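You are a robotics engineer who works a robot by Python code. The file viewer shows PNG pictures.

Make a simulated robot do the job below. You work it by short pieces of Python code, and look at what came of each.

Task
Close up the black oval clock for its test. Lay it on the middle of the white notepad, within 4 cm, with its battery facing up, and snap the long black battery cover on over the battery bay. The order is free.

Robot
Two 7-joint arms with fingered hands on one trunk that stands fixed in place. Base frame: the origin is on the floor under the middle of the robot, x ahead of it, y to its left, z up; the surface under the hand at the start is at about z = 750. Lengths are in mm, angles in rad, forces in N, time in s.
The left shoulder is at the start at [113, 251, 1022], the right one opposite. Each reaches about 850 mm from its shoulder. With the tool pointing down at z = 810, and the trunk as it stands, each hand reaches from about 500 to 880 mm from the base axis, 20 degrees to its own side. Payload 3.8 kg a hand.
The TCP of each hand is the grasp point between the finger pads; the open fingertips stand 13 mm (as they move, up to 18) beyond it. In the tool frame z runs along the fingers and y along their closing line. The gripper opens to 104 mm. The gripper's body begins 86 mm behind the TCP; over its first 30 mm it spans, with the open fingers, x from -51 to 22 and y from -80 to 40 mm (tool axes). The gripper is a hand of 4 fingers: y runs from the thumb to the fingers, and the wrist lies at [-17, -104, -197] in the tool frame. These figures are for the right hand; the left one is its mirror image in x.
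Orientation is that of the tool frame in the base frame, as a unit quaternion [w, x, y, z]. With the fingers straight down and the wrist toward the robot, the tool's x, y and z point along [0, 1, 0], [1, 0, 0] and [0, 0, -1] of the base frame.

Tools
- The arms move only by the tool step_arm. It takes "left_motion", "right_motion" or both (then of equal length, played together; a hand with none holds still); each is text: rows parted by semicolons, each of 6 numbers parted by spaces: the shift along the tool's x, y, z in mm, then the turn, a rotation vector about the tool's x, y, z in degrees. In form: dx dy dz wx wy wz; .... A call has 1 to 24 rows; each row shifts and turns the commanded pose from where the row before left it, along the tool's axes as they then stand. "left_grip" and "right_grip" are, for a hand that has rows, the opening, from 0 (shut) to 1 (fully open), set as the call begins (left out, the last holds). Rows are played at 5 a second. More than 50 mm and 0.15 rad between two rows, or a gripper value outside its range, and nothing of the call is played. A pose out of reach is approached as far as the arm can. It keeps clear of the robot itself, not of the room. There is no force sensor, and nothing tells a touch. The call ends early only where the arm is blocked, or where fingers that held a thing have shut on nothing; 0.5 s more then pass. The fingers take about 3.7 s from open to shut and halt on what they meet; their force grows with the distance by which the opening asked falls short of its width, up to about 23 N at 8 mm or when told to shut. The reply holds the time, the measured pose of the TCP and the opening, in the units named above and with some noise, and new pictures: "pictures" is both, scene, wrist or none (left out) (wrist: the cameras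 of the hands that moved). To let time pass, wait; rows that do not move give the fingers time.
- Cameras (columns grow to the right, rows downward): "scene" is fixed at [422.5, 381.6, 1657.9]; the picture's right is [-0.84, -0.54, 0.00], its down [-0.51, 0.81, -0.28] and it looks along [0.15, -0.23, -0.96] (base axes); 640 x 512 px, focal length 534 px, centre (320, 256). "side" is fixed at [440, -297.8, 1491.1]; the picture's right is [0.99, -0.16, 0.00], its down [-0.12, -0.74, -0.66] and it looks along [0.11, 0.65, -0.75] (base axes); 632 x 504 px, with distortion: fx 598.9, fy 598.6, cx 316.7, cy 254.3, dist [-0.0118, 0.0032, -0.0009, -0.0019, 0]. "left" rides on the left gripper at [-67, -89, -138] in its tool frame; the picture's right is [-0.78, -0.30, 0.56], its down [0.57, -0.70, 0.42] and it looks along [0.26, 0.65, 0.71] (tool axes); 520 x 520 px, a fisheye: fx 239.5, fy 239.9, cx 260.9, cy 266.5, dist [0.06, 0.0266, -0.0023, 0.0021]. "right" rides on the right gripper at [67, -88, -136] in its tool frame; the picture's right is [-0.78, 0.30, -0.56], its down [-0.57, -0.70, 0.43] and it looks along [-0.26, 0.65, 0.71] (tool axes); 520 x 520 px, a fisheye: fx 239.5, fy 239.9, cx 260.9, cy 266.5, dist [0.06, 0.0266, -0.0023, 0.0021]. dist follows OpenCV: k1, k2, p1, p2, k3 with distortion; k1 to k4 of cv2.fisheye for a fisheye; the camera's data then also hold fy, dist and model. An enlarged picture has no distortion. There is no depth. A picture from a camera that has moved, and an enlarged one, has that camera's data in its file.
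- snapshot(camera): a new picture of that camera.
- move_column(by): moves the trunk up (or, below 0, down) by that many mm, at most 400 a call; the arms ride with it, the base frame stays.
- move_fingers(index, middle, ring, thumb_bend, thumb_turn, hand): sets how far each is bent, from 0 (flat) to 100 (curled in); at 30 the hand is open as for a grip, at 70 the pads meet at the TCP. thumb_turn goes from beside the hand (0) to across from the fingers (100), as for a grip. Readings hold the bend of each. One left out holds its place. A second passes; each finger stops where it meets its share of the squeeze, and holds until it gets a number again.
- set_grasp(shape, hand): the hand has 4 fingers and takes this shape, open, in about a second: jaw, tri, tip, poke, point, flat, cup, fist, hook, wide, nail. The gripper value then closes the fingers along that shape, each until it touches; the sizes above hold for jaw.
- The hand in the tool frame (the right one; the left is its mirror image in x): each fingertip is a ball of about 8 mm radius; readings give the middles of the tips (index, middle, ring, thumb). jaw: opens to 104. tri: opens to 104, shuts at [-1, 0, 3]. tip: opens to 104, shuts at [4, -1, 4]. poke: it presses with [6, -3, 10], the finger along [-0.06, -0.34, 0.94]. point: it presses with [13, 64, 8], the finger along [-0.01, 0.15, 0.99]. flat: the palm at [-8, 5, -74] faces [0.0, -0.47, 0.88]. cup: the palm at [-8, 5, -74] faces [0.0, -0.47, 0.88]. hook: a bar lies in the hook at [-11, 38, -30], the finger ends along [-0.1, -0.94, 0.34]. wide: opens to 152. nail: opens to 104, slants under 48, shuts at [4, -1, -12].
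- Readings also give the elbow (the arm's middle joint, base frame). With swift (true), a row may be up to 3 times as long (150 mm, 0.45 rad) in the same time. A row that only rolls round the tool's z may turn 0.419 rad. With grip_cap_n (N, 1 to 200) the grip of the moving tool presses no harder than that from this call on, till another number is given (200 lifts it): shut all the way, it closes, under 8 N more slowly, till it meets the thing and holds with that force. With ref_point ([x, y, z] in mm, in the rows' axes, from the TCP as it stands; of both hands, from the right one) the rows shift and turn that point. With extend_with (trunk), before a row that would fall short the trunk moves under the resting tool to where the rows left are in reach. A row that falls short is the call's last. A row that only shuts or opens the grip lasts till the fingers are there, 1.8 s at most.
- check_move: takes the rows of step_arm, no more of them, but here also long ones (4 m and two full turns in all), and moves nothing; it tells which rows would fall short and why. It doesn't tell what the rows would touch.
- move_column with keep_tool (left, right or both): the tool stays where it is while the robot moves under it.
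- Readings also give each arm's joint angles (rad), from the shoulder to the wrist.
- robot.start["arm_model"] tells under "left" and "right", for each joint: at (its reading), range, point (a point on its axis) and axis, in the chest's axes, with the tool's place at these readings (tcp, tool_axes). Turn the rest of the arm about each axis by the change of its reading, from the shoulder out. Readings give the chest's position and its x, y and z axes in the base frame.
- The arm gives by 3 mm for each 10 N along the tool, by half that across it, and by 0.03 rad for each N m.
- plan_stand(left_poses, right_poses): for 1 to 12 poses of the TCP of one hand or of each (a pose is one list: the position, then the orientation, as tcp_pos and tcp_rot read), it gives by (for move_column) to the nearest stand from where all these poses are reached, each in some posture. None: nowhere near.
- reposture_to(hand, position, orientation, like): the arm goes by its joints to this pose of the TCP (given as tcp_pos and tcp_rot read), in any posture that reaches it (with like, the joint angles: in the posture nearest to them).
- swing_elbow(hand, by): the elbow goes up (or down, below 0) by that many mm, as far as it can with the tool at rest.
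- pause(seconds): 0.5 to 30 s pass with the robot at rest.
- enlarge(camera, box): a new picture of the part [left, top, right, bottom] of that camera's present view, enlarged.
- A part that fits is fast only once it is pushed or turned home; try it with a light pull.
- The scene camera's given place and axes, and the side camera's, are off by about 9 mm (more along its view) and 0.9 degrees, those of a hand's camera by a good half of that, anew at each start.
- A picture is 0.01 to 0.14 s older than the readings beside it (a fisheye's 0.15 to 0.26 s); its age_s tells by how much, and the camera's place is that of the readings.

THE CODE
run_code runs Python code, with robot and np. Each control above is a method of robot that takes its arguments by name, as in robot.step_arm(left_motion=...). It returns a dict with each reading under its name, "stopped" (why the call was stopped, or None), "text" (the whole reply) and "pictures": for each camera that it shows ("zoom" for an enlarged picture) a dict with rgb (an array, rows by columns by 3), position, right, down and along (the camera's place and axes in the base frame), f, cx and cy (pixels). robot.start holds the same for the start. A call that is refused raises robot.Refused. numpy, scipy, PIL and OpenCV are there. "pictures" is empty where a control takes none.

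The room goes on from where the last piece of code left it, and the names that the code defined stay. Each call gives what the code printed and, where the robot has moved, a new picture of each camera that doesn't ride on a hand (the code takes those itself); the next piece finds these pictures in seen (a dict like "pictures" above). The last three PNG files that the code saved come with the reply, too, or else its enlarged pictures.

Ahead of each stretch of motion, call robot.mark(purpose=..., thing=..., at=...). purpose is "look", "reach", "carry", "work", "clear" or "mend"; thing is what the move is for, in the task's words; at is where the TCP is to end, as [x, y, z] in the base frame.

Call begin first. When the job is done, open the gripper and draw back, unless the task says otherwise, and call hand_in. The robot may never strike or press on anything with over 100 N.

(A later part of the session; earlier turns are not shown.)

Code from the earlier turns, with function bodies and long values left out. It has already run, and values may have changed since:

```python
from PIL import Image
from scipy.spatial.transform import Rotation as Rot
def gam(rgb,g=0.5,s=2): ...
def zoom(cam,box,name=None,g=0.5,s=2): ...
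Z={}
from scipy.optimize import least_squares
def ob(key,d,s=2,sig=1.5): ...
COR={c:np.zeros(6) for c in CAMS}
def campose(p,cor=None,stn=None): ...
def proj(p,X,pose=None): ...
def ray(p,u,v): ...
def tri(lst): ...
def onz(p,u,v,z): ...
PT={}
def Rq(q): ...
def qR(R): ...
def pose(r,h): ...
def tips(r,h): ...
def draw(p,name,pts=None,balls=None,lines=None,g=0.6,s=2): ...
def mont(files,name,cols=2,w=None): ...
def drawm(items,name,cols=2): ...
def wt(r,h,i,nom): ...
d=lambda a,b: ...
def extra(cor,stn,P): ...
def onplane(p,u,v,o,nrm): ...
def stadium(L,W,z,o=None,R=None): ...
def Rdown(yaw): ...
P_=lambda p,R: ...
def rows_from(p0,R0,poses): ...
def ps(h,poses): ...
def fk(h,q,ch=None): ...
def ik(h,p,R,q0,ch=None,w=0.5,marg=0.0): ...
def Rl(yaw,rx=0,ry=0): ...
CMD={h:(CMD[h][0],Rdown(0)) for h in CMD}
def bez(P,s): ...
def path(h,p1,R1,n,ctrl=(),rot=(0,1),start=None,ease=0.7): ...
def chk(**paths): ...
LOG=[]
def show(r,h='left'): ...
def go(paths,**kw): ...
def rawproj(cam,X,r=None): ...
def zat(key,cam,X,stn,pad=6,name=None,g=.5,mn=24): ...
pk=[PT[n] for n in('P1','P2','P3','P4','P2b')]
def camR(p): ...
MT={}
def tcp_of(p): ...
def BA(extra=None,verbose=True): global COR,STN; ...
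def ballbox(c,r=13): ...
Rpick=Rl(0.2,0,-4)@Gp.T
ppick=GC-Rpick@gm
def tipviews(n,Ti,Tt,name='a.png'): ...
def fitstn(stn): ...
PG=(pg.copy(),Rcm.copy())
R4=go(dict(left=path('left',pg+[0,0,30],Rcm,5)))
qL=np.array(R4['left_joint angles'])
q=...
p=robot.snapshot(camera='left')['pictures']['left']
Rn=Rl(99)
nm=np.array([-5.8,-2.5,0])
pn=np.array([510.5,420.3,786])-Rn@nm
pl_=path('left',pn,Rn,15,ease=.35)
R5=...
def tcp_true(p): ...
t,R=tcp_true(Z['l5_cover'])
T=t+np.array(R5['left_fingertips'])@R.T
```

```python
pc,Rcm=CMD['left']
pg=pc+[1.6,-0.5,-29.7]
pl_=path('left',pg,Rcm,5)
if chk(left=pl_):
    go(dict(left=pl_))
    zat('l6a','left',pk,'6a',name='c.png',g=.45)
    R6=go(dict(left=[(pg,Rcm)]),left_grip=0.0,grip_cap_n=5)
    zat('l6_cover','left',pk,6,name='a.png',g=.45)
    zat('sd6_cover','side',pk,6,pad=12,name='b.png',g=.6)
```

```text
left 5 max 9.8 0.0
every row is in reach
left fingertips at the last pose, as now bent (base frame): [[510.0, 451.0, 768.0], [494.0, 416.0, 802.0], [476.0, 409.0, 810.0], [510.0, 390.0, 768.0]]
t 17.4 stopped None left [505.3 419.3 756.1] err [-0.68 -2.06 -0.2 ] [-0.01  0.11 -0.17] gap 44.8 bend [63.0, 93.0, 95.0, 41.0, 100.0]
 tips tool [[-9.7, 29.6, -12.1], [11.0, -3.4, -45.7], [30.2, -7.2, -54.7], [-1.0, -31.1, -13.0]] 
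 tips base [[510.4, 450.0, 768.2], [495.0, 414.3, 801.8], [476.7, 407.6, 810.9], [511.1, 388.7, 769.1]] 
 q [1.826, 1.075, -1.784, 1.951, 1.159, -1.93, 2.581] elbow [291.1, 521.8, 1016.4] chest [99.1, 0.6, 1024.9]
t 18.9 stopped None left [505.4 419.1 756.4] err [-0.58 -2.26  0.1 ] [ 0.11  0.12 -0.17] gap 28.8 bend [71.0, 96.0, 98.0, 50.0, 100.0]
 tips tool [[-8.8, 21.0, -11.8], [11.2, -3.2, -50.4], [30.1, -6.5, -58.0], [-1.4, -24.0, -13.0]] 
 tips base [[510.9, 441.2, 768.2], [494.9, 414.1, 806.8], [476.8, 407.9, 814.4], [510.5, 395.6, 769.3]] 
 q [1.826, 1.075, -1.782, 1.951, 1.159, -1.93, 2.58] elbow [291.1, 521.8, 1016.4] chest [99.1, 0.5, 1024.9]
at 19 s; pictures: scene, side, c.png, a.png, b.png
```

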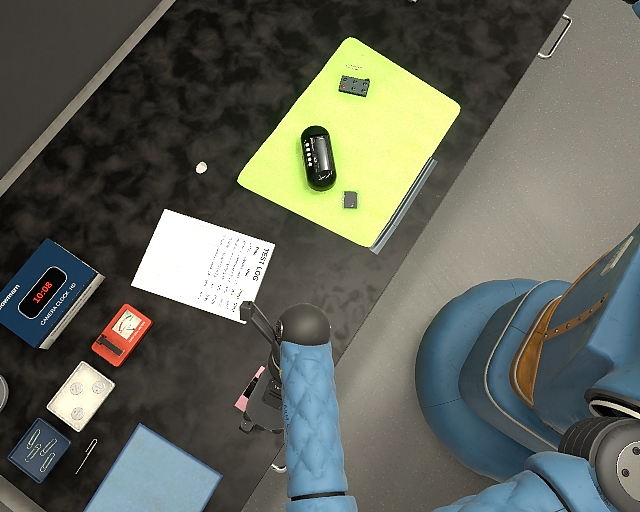

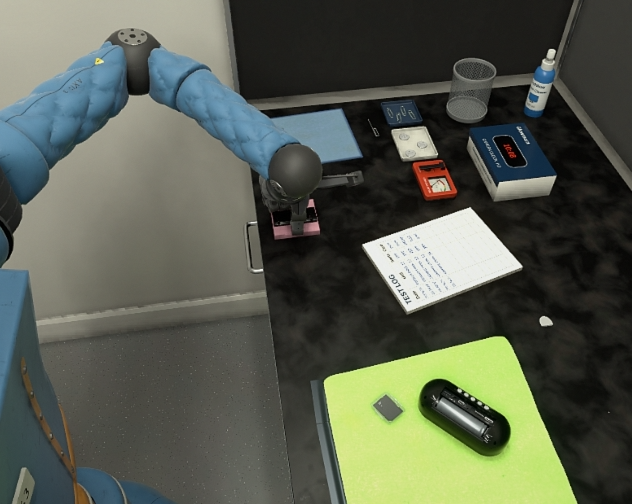

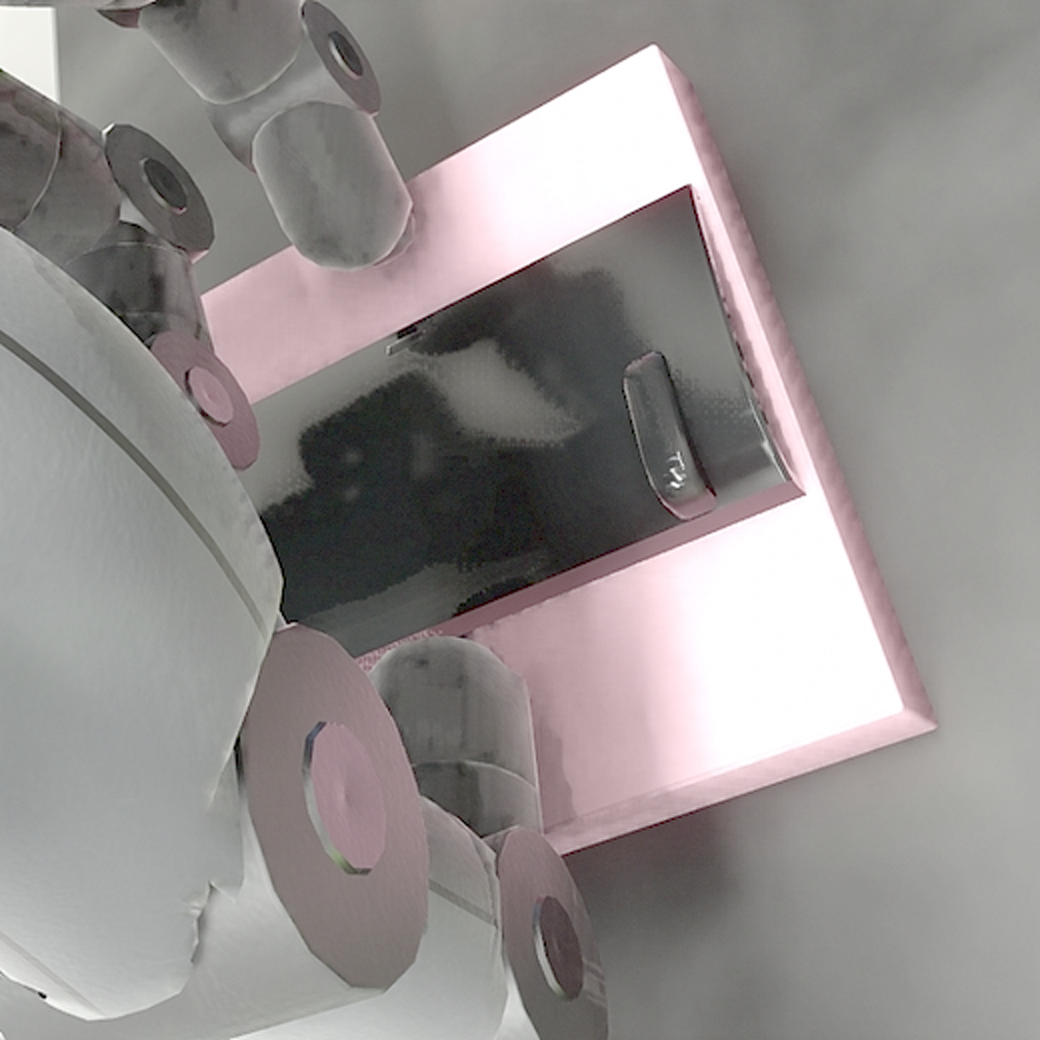

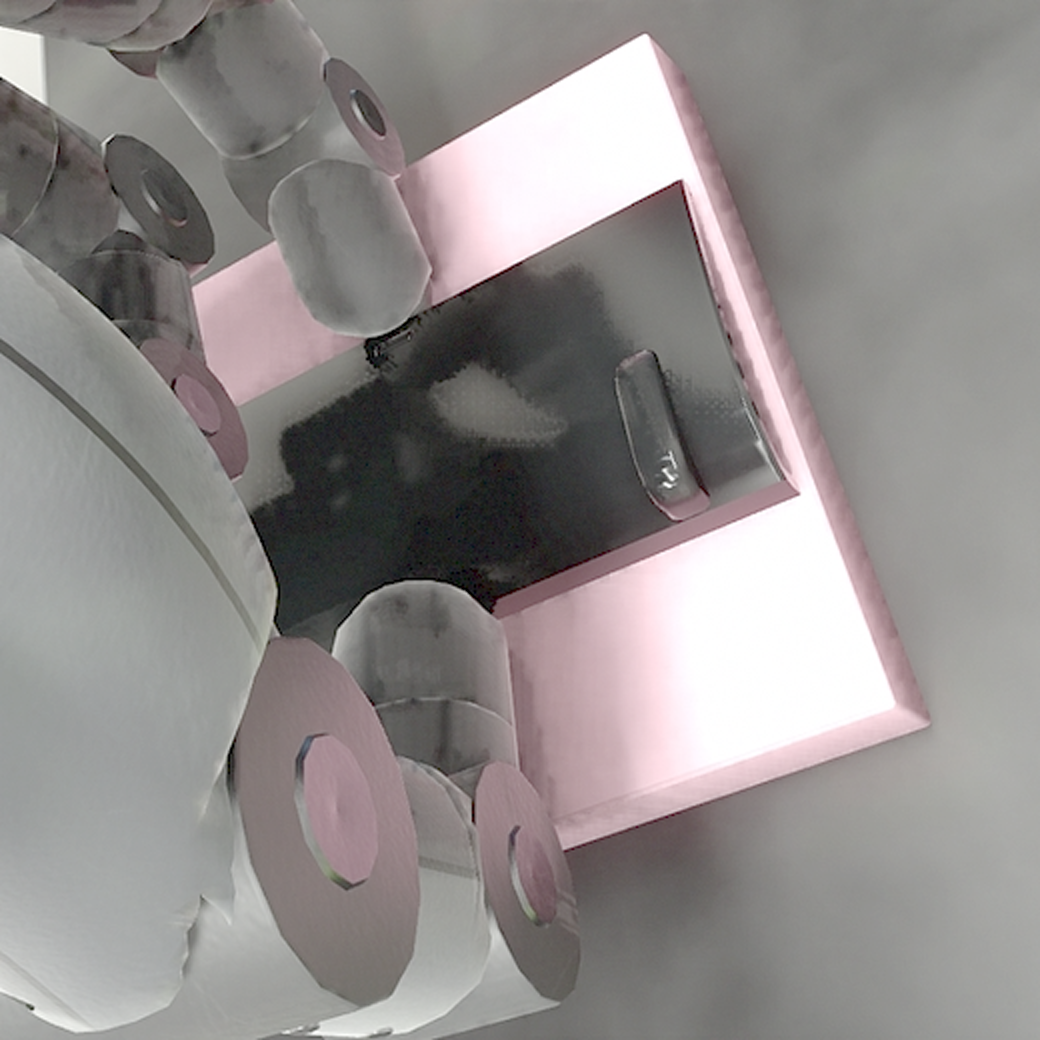

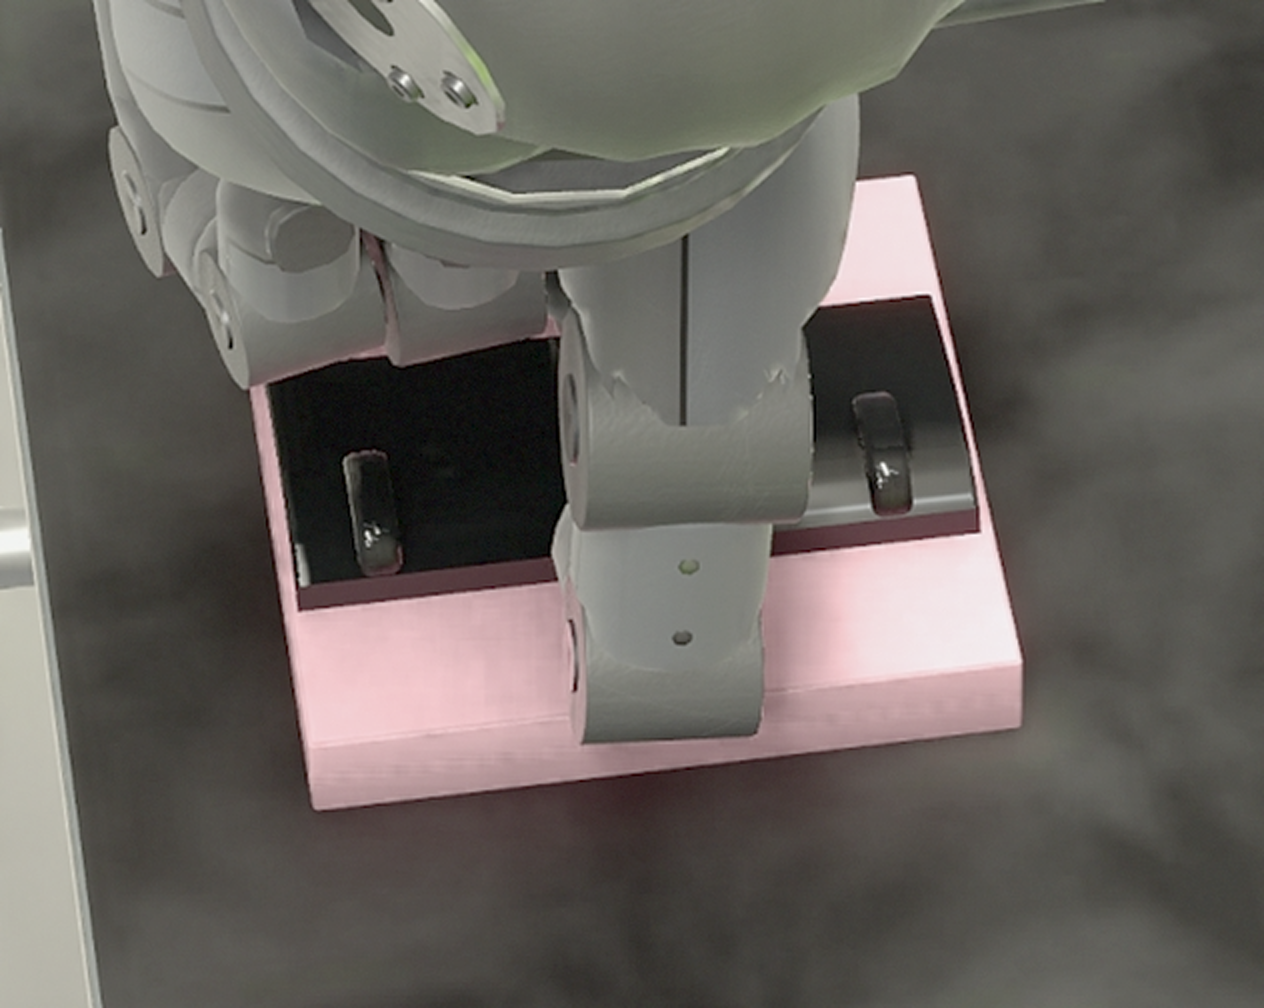

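```python
ob('l6a',dict(P4=(655,42),P1=(905,708),P1b=(936,727),C4=(691,185)),sig=3)
ob('l6_cover',dict(P4=(646,32),P1=(898,705),P1b=(931,725)),sig=3)
zat('l6_meter','left',[PT['N3'],PT['N4'],PT['G3'],PT['G4']],6,name='a.png',g=1)
p=robot.snapshot(camera='left')['pictures']['left'];Image.fromarray(gam(p['rgb'],.8)).save('b.png')
fitstn('left6a');fitstn('left6')
for k,rr in(('l6a',LOG[-2]),('l6_cover',R6)):
    t,R=tcp_true(Z[k]);print(t-pg,t+np.array(rr['left_fingertips'])[[0,3]]@R.T)
for n,uv in dict(C1=(980,531),C2=(298,611),C4=(931,295),P1=(1022,659),P2=(310,743),P4=(915,175)).items():
    print(n,onz(Z['sd6_cover'],uv[0]/2,uv[1]/2,PT[n][2])-PT[n])
print(tri([(Z['sd6_cover'],980/2,531/2),(Z['l6_cover'],799/2,494/2)]),tri([(Z['sd6_cover'],931/2,295/2),(Z['l6_cover'],683/2,180/2)]))
zat('l6_i','left',ballbox(np.array([511,440,764]),9),6,name='c.png',g=.45)
```

```text
left6a [-2.42 -0.23 -1.56] [ 0.01 -0.09 -0.03] res [-0.4  0.2 -0.7  0.5  1.2  0.2 -0.4 -1.2]
left6 [-1.3   0.74 -0.18] [-0.04 -0.06 -0.01] res [-0.3  0.  -0.8  0.3  0.9 -0.2]
[-1.09 -1.11  2.62] [[509.93 450.99 771.01]
 [510.7  389.67 771.9 ]]
[-0.98 -1.62  0.77] [[510.49 441.87 768.83]
 [510.1  396.26 770.1 ]]
C1 [-0.54 -2.13  0.  ]
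C2 [-0.46 -0.92 -0.  ]
C4 [ 0.03 -0.93  0.  ]
P1 [0.22 0.28 0.  ]
P2 [0.15 0.32 0.  ]
P4 [ 0.25 -0.25  0.  ]
[546.9  401.49 761.  ] [547.04 436.52 762.52]
at 19 s; pictures: a.png, b.png, c.png
```

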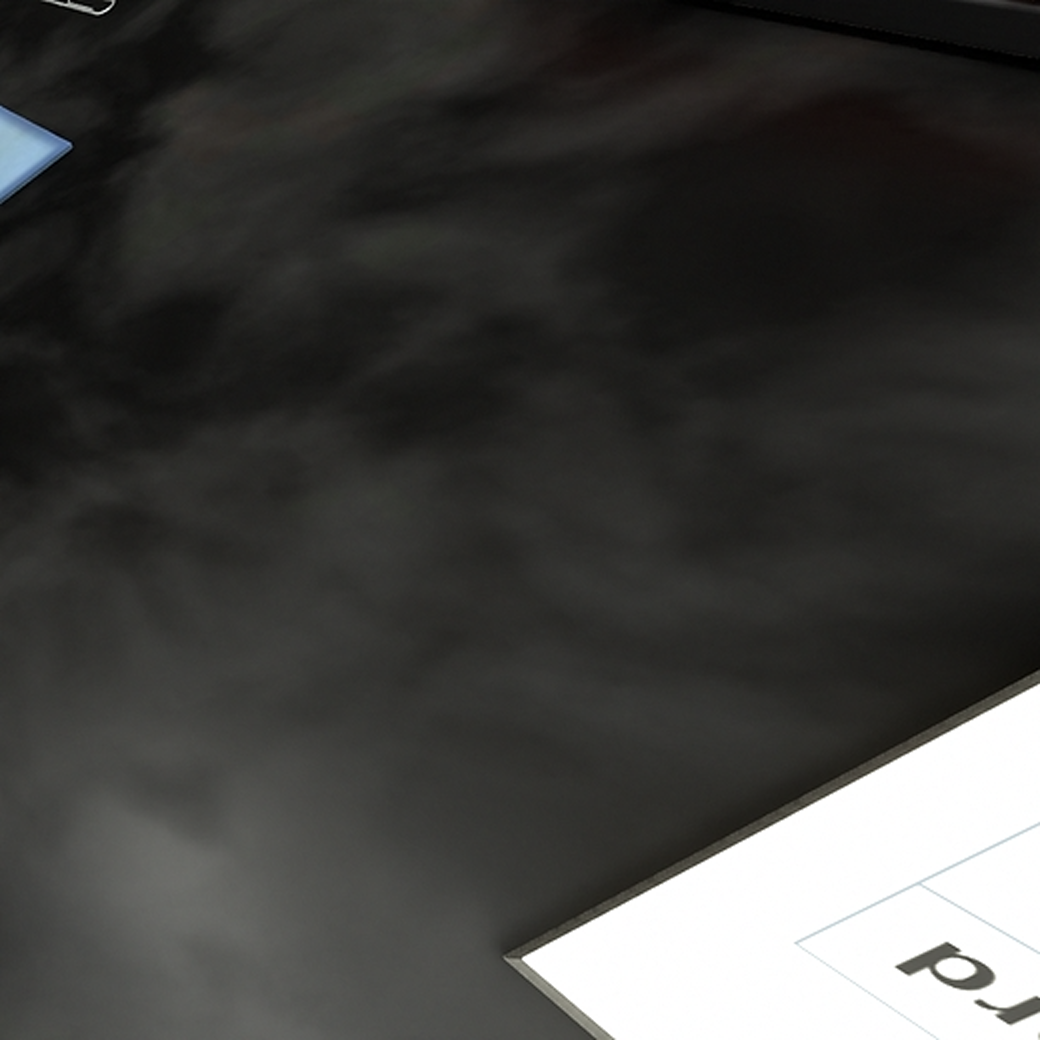

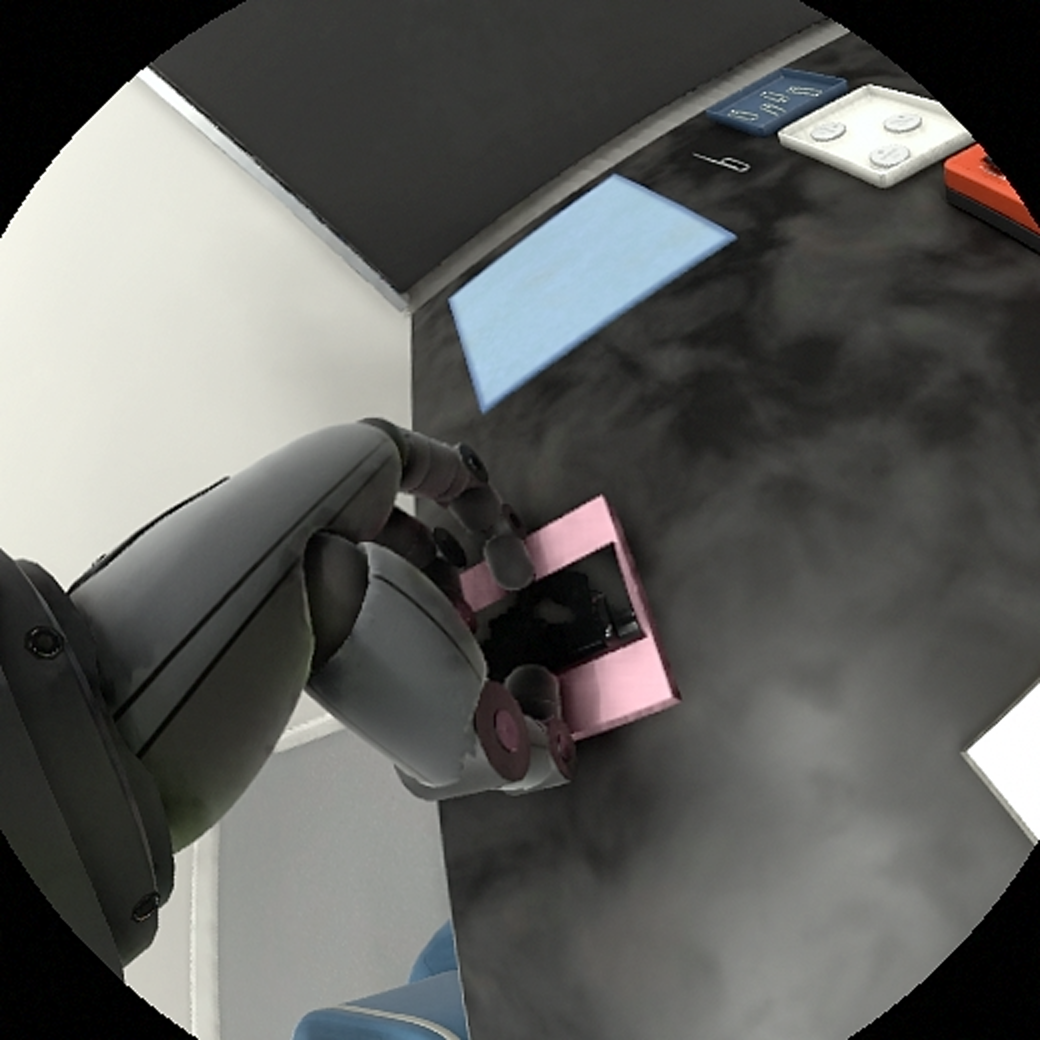

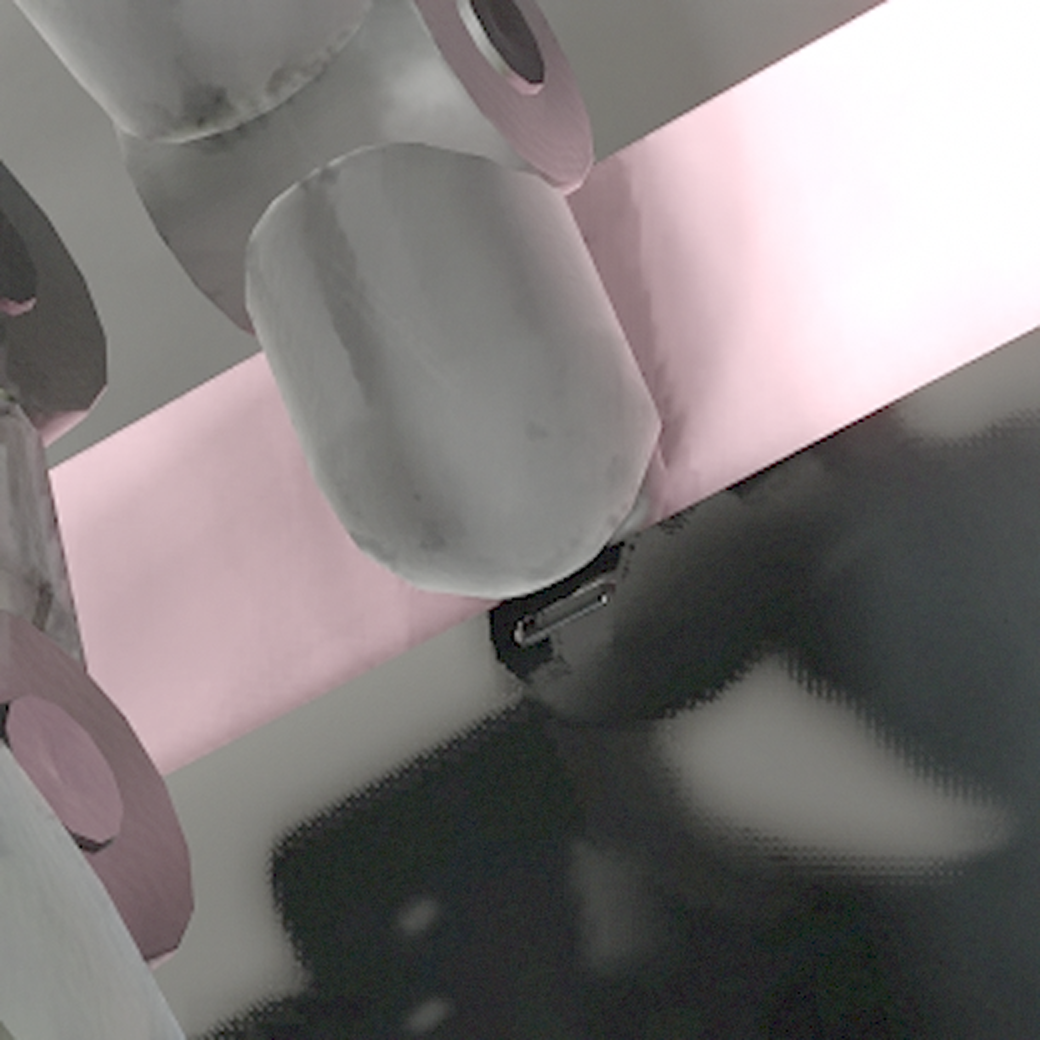

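```python
PG=(pg.copy(),Rcm.copy())
robot.mark(purpose='carry',thing='long black battery cover',at=[672,21,782])
R7=go(dict(left=[(pg+[0,0,z],Rcm) for z in(4,12,20,28,34)]))
pk7=[p+[0,0,34] for p in pk]
zat('l7_cover','left',pk7+pk,7,name='a.png',g=.45)
zat('sd7_cover','side',pk+pk7,7,pad=8,name='b.png',g=.6)
zat('sc7_cover','scene',pk+pk7,7,pad=8,name='c.png',g=.6)
```

```text
t 20.4 stopped None left [503.8 420.2 789.5] err [-2.18 -1.16 -0.8 ] [ 0.11  0.12 -0.17] gap 28.1 bend [71.0, 99.0, 100.0, 50.0, 100.0]
 tips tool [[-9.7, 19.8, -12.7], [10.4, -2.1, -55.0], [30.3, -5.2, -62.5], [0.0, -24.2, -12.8]] 
 tips base [[510.4, 441.2, 802.2], [494.0, 416.4, 844.5], [474.8, 410.3, 852.0], [507.5, 396.3, 802.2]] 
 q [1.941, 1.082, -1.824, 1.97, 1.223, -1.965, 2.564] elbow [287.8, 521.0, 1034.4] chest [97.8, -0.3, 1026.1]
at 20 s; pictures: scene, side, a.png, b.png, c.png
```

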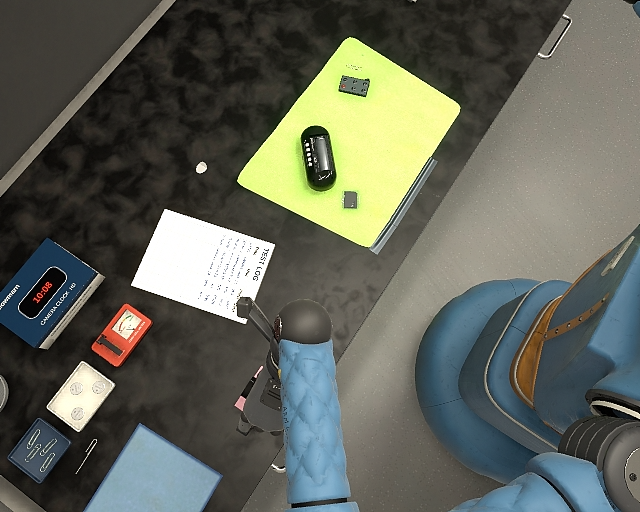

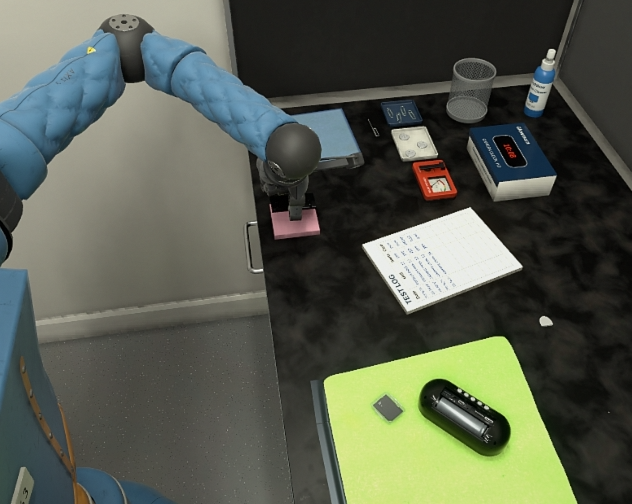

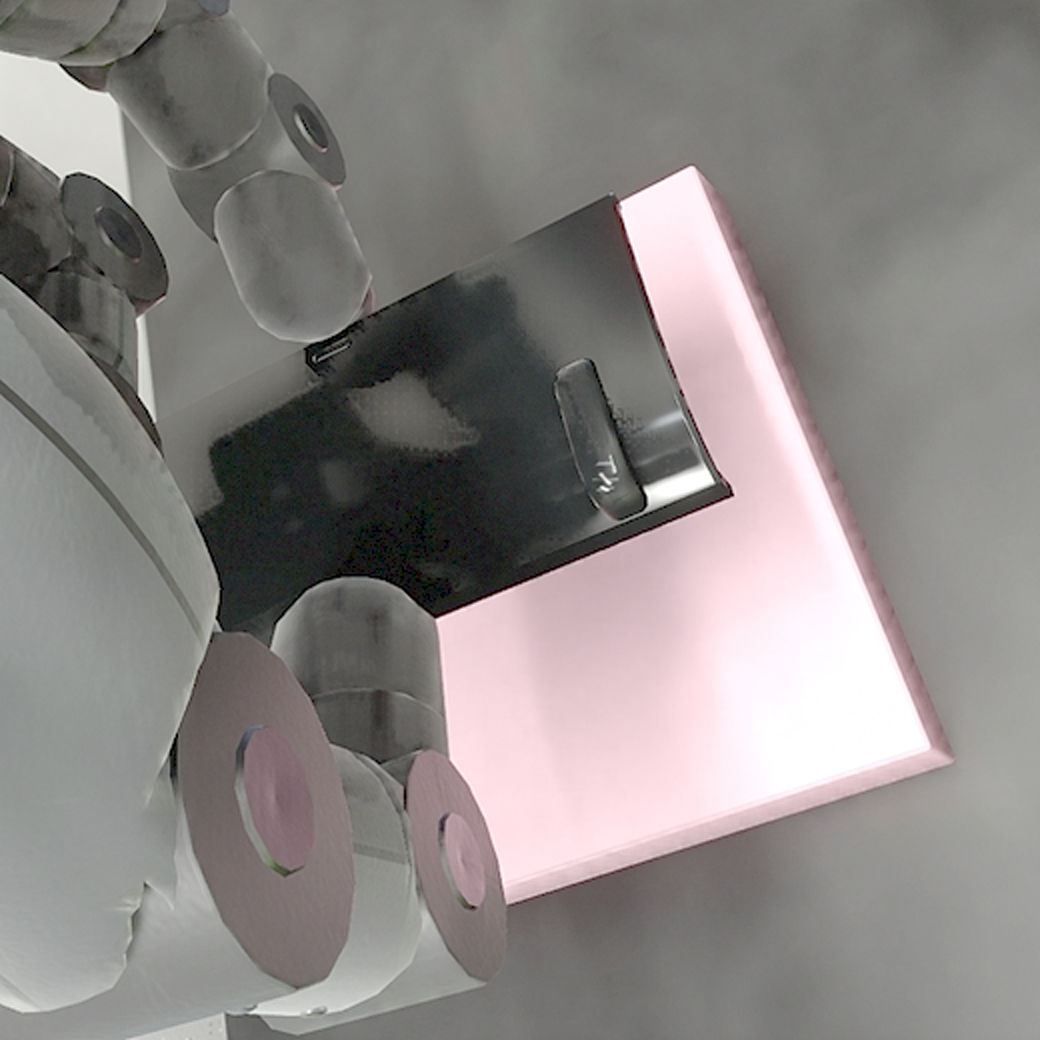

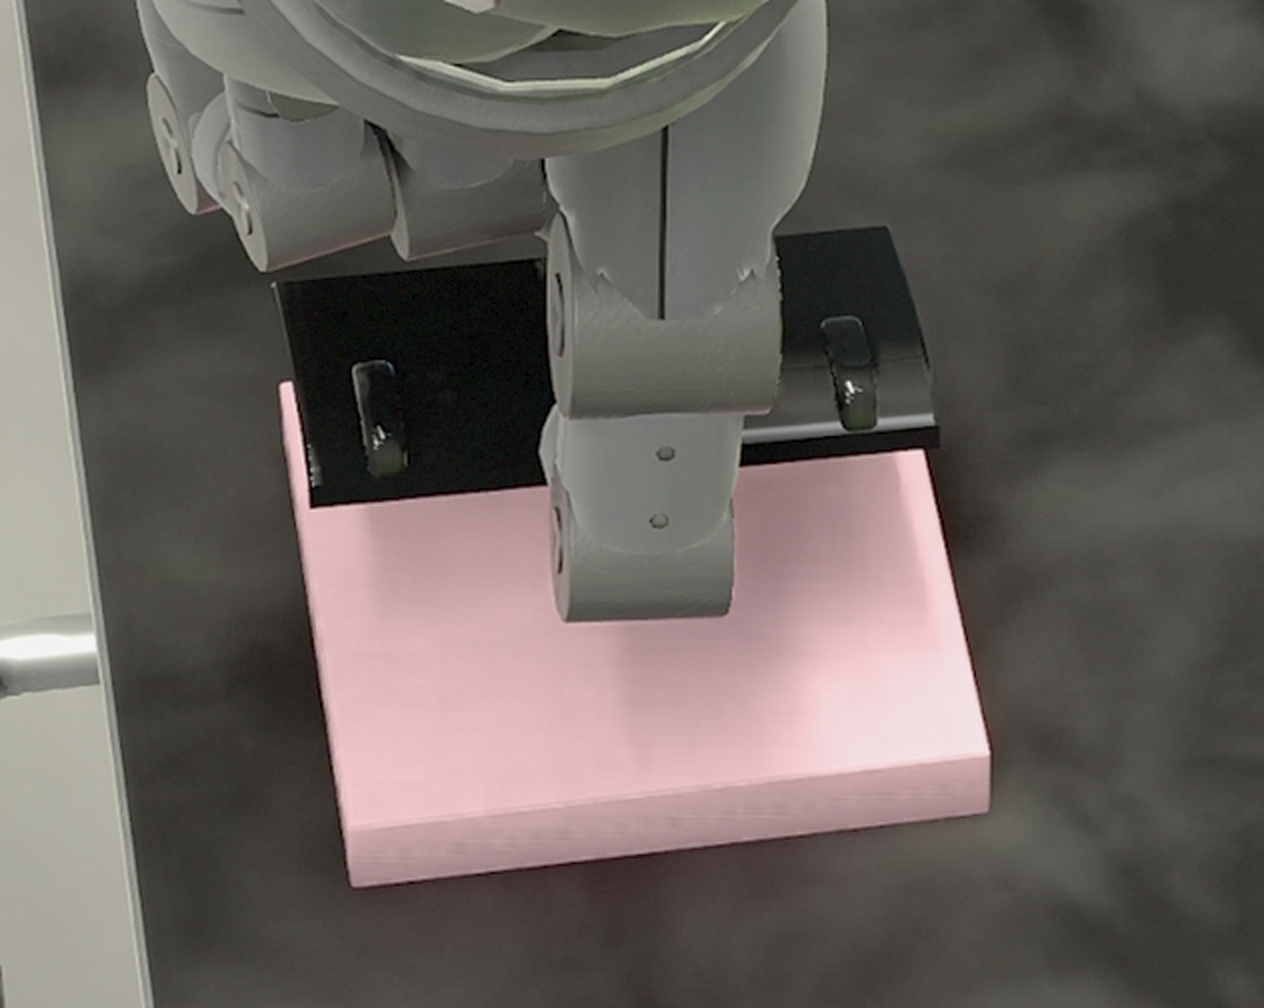

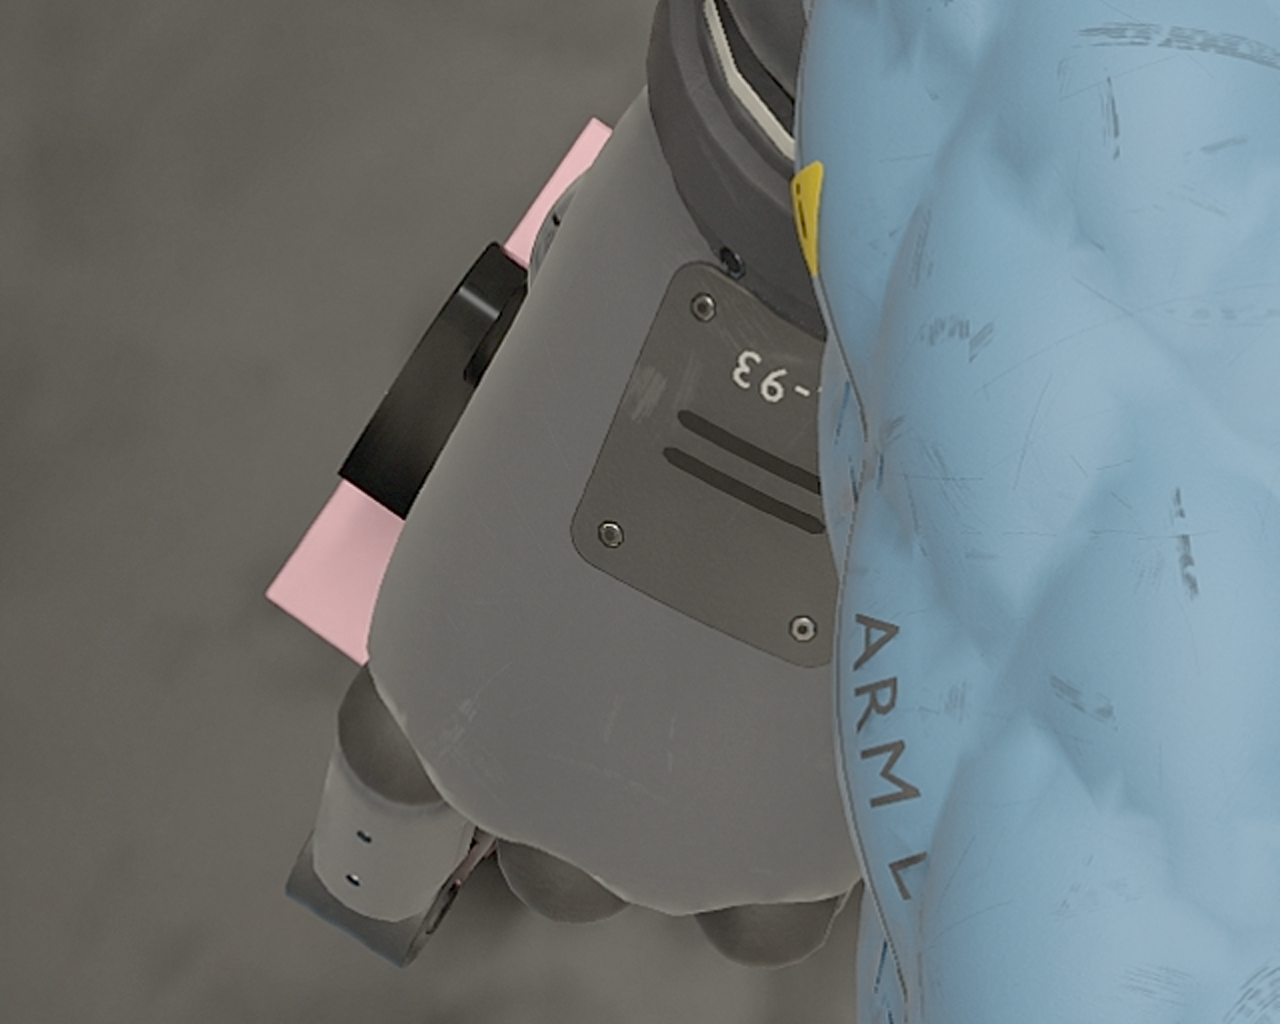

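```python
ob('l7_cover',dict(P4=(694,165),P1=(931,747),P1b=(954,763)),sig=3);fitstn('left7')
CM=dict(C1=(36.7,-17.5,0),C2=(-36.7,-17.5,0),C3=(-36.7,17.5,1.4),C4=(36.7,17.5,1.4),NT=(0,15,2.2),R1=(27.5,-1.2,5.9),R2=(-27.5,-1.2,5.9))
CM={k:np.array(v,float) for k,v in CM.items()}
def fitcover(obs,t0,R0):
    def res(x):
        R=Rot.from_rotvec(x[3:]).as_matrix()@R0;r=[]
        for k,dd in obs.items():
            for n,uv in dd.items(): r+=list((2*proj(Z[k],t0+x[:3]+R@CM[n])[0]-uv)/(3 if n[0]!='R' else 6))
        return np.r_[r,x[:3]/20,x[3:]/.3]
    s=least_squares(res,np.zeros(6),x_scale=[1,1,1,.02,.02,.02]);print('cover res',s.fun[:-6].round(1))
    cov=np.linalg.inv(s.jac.T@s.jac);sd=np.sqrt(np.diag(cov));print(' sd',sd[:3],np.degrees(sd[3:]))
    return t0+s.x[:3],Rot.from_rotvec(s.x[3:]).as_matrix()@R0
t0,R0=fitcover(dict(sd1_cover=dict(C1=(1018,620),C2=(414,692),C3=(382,478),C4=(973,410),NT=(680,455)),l1_cover=dict(C2=(707,661),C3=(449,837),C4=(179,319),NT=(309,538)),l5_cover=dict(C4=(681,182),C3=(162,421),C1=(803,483),NT=(403,326)),sc_cover=dict(C3=(809,823),C4=(296,459),NT=(564,621))),np.array([510.5,420.3,760.7]),np.eye(3))
print('rest',t0,np.degrees(Rot.from_matrix(R0).as_rotvec()))
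t7,Rv7=fitcover(dict(l7_cover=dict(C4=(613,193),C1=(733,496),NT=(332,352),R1=(571,366)),sd7_cover=dict(C1=(940,447),C2=(310,509),C3=(273,284),C4=(886,227),R1=(840,318),R2=(372,362)),sc7_cover=dict(C4=(338,473))),np.array([510.5,419.3,794.7]),np.eye(3))
print('held',t7,np.degrees(Rot.from_matrix(Rv7).as_rotvec()))
ex=(PT['B5']-PT['B1'])+(PT['S3']+PT['S4']-PT['S1']-PT['S2'])*.3+(PT['K2']+PT['K3']-PT['K1']-PT['K4'])*.3;ex[2]=0;ex/=np.linalg.norm(ex);ey=np.cross([0,0,1],ex)
Rc=np.array([ex,ey,[0,0,1]]).T
oc=np.mean([PT[n] for n in('S1','S2','S3','S4')],0);oc[2]=0
print('yaw ex',np.degrees(np.arctan2(ex[1],ex[0])),oc)
for n in sorted(PT):
    if n[0] in 'BKSH': print(n,(PT[n]-oc)@Rc)
```

```text
left7 [-0.64 -0.1  -1.06] [ 0.   -0.05 -0.05] res [-0.9 -0.5 -0.2  0.7  0.7 -0.3]
cover res [-0.3  0.3 -0.6 -0.2 -0.3  0.1  0.2  0.2  0.2 -0.4 -0.2  0.7 -0.4 -0.1 -0.2  0.   0.3 -0.4 -0.3 -0.4  0.   0.9  0.3 -0.9  0.5  0.5  0.  -0.1  0.4
 -0.3 -0.2 -0.1]
 sd [0.09 0.14 0.25] [0.66 0.36 0.19]
rest [510.36 420.09 760.9 ] [ 0.58 -0.05 -0.08]
cover res [-1.1  0.5 -0.6 -0.5 -0.5 -0.4 -0.1  0.1 -0.3  0.5  0.6 -0.2  0.6  0.3  1.3  0.5  0.   0.4  0.1  0.4  0.   0.1]
 sd [0.12 0.3  0.36] [0.72 0.49 0.36]
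held [508.9  419.4  793.29] [2.35 2.55 0.94]
yaw ex -47.41570218108814 [678.37  19.66   0.  ]
B1 [-19.34  17.64 785.95]
B2 [ -9.65  17.64 786.  ]
B3 [  0.01  17.66 786.02]
B4 [  9.7   17.7  786.04]
B5 [ 19.42  17.69 786.04]
H [  0.28   6.25 778.42]
K1 [-36.99  11.76 786.65]
K2 [ 37.18  11.22 786.7 ]
K3 [ 37.19 -23.84 781.15]
K4 [-36.91 -24.13 780.92]
S1 [-49.55  16.58 782.86]
S2 [-49.6  -16.63 783.01]
S3 [ 49.46  16.48 783.48]
S4 [ 49.7  -16.44 782.92]
at 20 s; pictures: none, as the robot has not moved
```

```python
Rseat=Rc@Rot.from_rotvec([np.radians(10.3),0,0]).as_matrix()
tseat=oc+Rc@[0.1,11.2,786.7]-Rseat@[0,17.5,1.4]
def hand_for(tw,Rw,tn,Rn_):
    pc,Rcm=CMD['left'];D=Rw@Rn_.T
    return tw+D@(pc-tn),D@Rcm
ph,Rh=hand_for(tseat,Rseat,t7,Rv7);print(tseat,ph)
pc,Rcm=CMD['left']
pl_=path('left',ph+[0,0,22],Rh,20,ctrl=[pc+[15,-35,45],ph+[-10,25,75]])
if chk(left=pl_):
    robot.mark(purpose='carry',thing='long black battery cover',at=ph.round(0).tolist())
    R8=go(dict(left=pl_))
    box=list(stadium(126,55,760))+list(stadium(100,50,812))
    zat('l8','left',box,8,name='a.png',g=.5,pad=3)
    zat('sd8','side',box,8,name='b.png',g=.5,pad=3)
    zat('r8','right',box,8,name='c.png',g=.5,pad=3)
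```

```text
[674.19  15.69 782.19] [674.12  19.35 779.39]
left 20 max 37.9 0.073
every row is in reach
left fingertips at the last pose, as now bent (base frame): [[689.0, 27.0, 814.0], [655.0, 20.0, 853.0], [637.0, 29.0, 859.0], [655.0, -1.0, 809.0]]
t 25.6 stopped None left [672.6  18.8 799. ] err [-1.52 -0.55 -2.39] [ 0.2  -0.13  0.07] gap 27.9 bend [71.0, 99.0, 100.0, 50.0, 100.0]
 tips tool [[-9.4, 21.1, -11.0], [10.4, -2.1, -55.0], [30.3, -5.2, -62.5], [-0.5, -23.9, -13.0]] 
 tips base [[691.6, 28.3, 813.3], [656.0, 20.3, 852.5], [637.8, 30.1, 858.2], [656.3, -0.7, 808.7]] 
 q [1.909, -0.068, -1.843, 1.173, 1.063, -1.717, 2.14] elbow [431.1, 200.7, 1042.7] chest [100.2, -0.1, 1025.6]
at 26 s; pictures: scene, side, a.png, b.png, c.png
```

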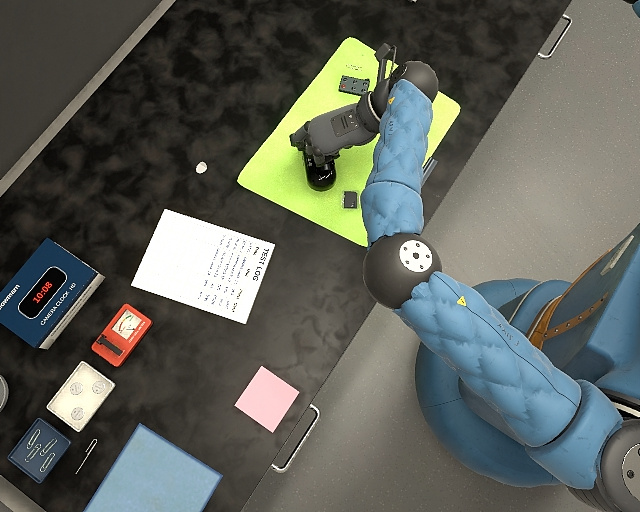

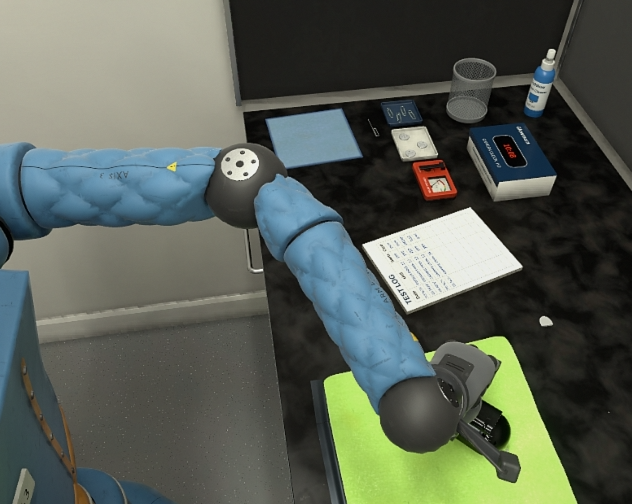

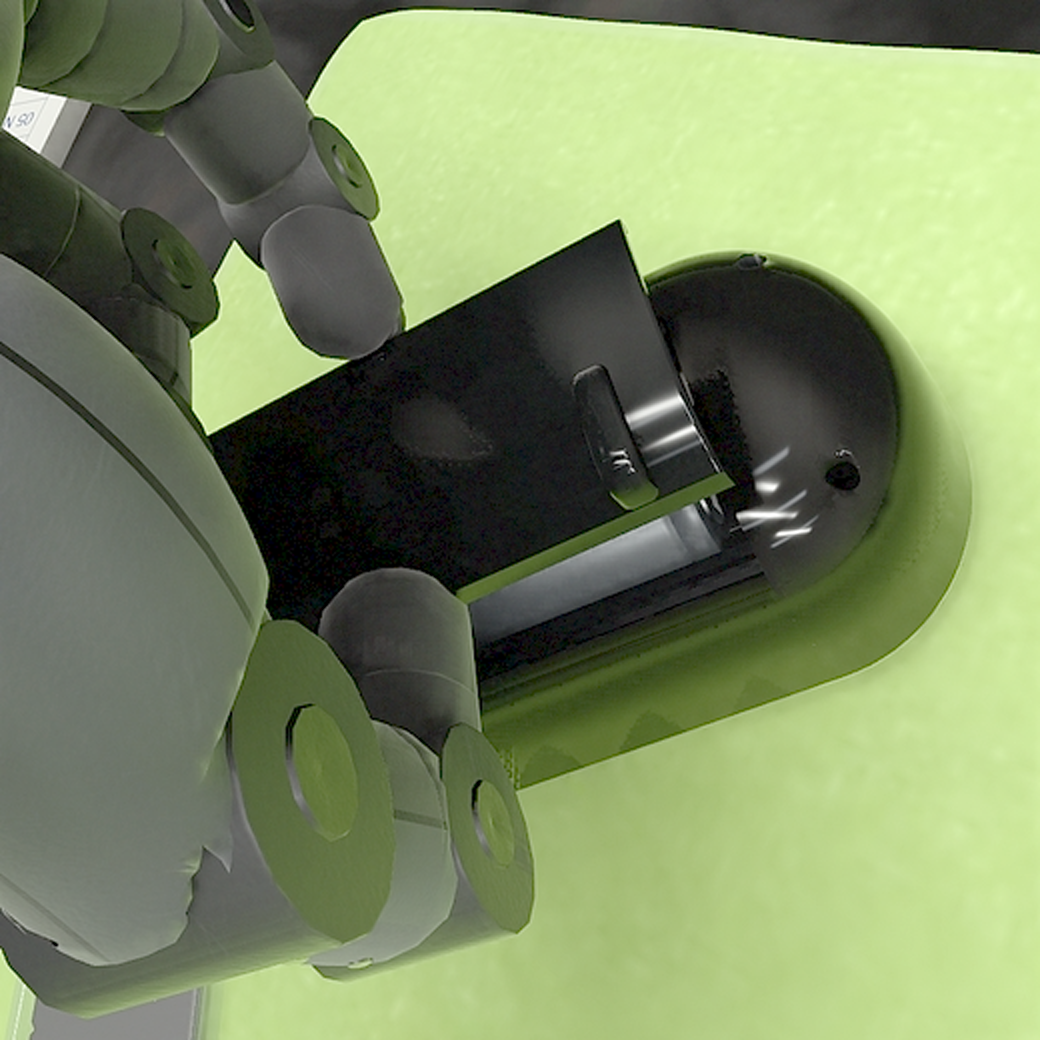

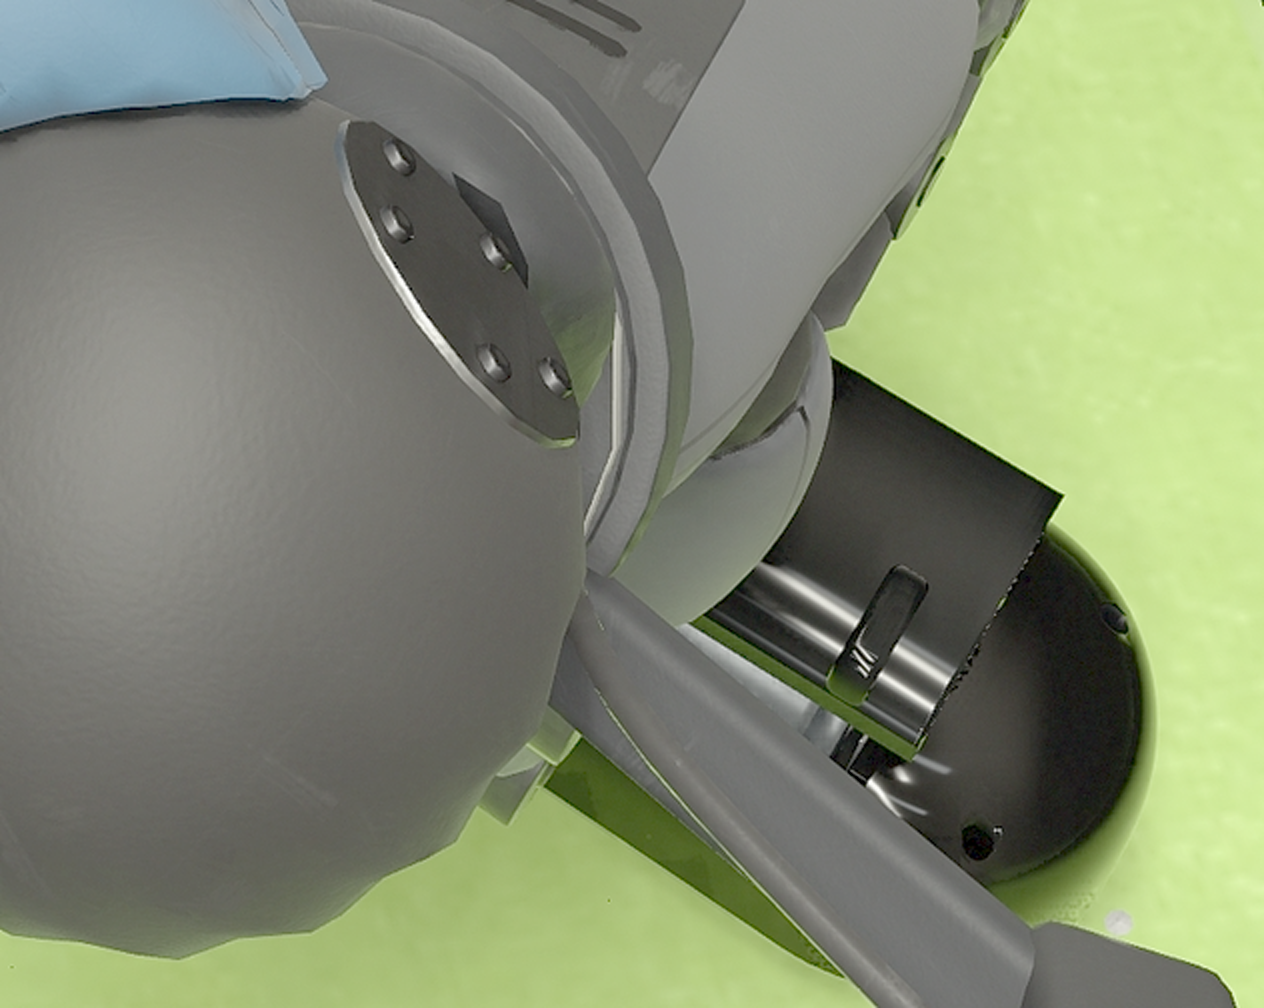

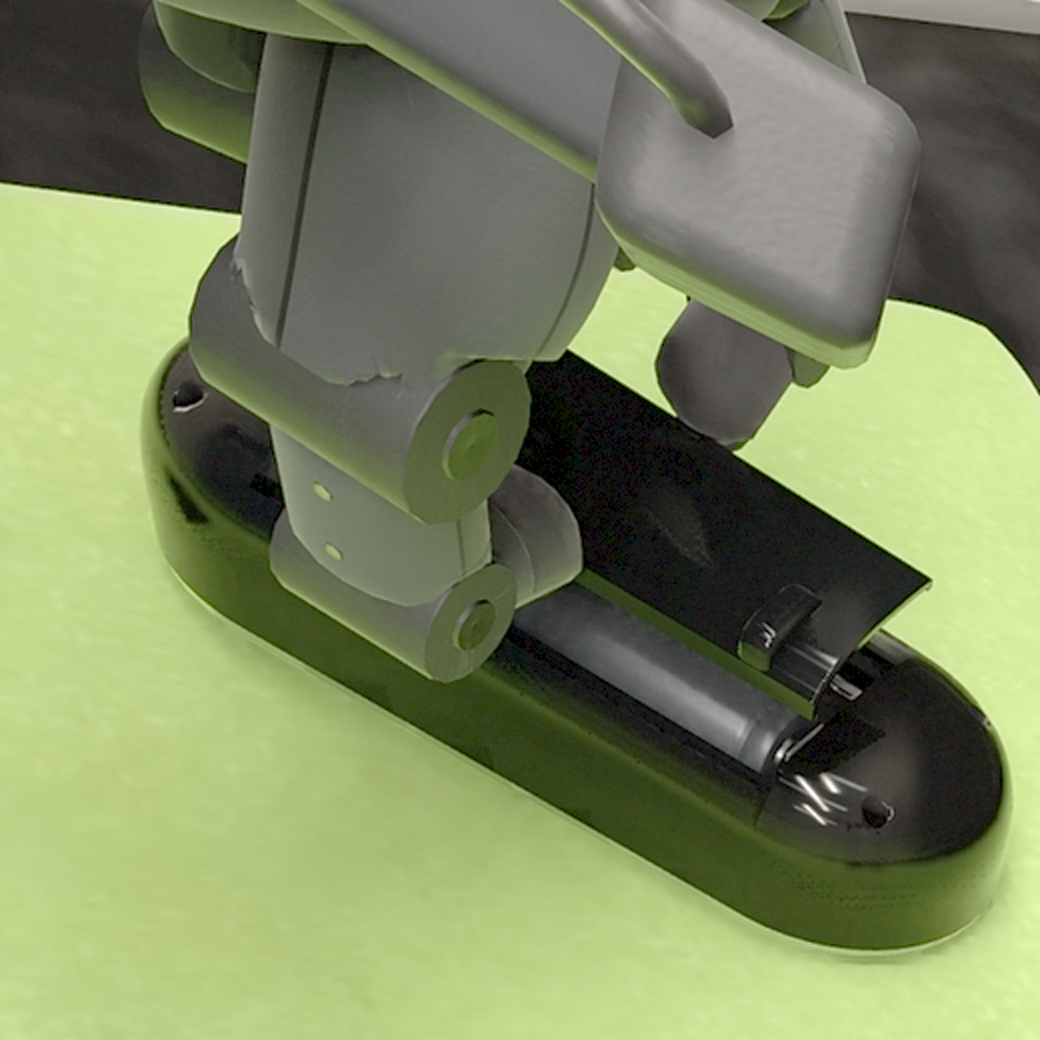

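```python
W=lambda x,y,z:oc+Rc@np.array([x,y,z],float)
endM=[W(x,y,z) for x in(20,55) for y in(-27,20) for z in(778,808)]
zat('l8e','left',endM,8,name='a.png',g=.4,pad=0)
zat('r8e','right',endM,8,name='b.png',g=.4,pad=0)
zat('sc8','scene',box,8,name='c.png',g=.4,pad=0)
```

```text
at 26 s; pictures: a.png, b.png, c.png
```

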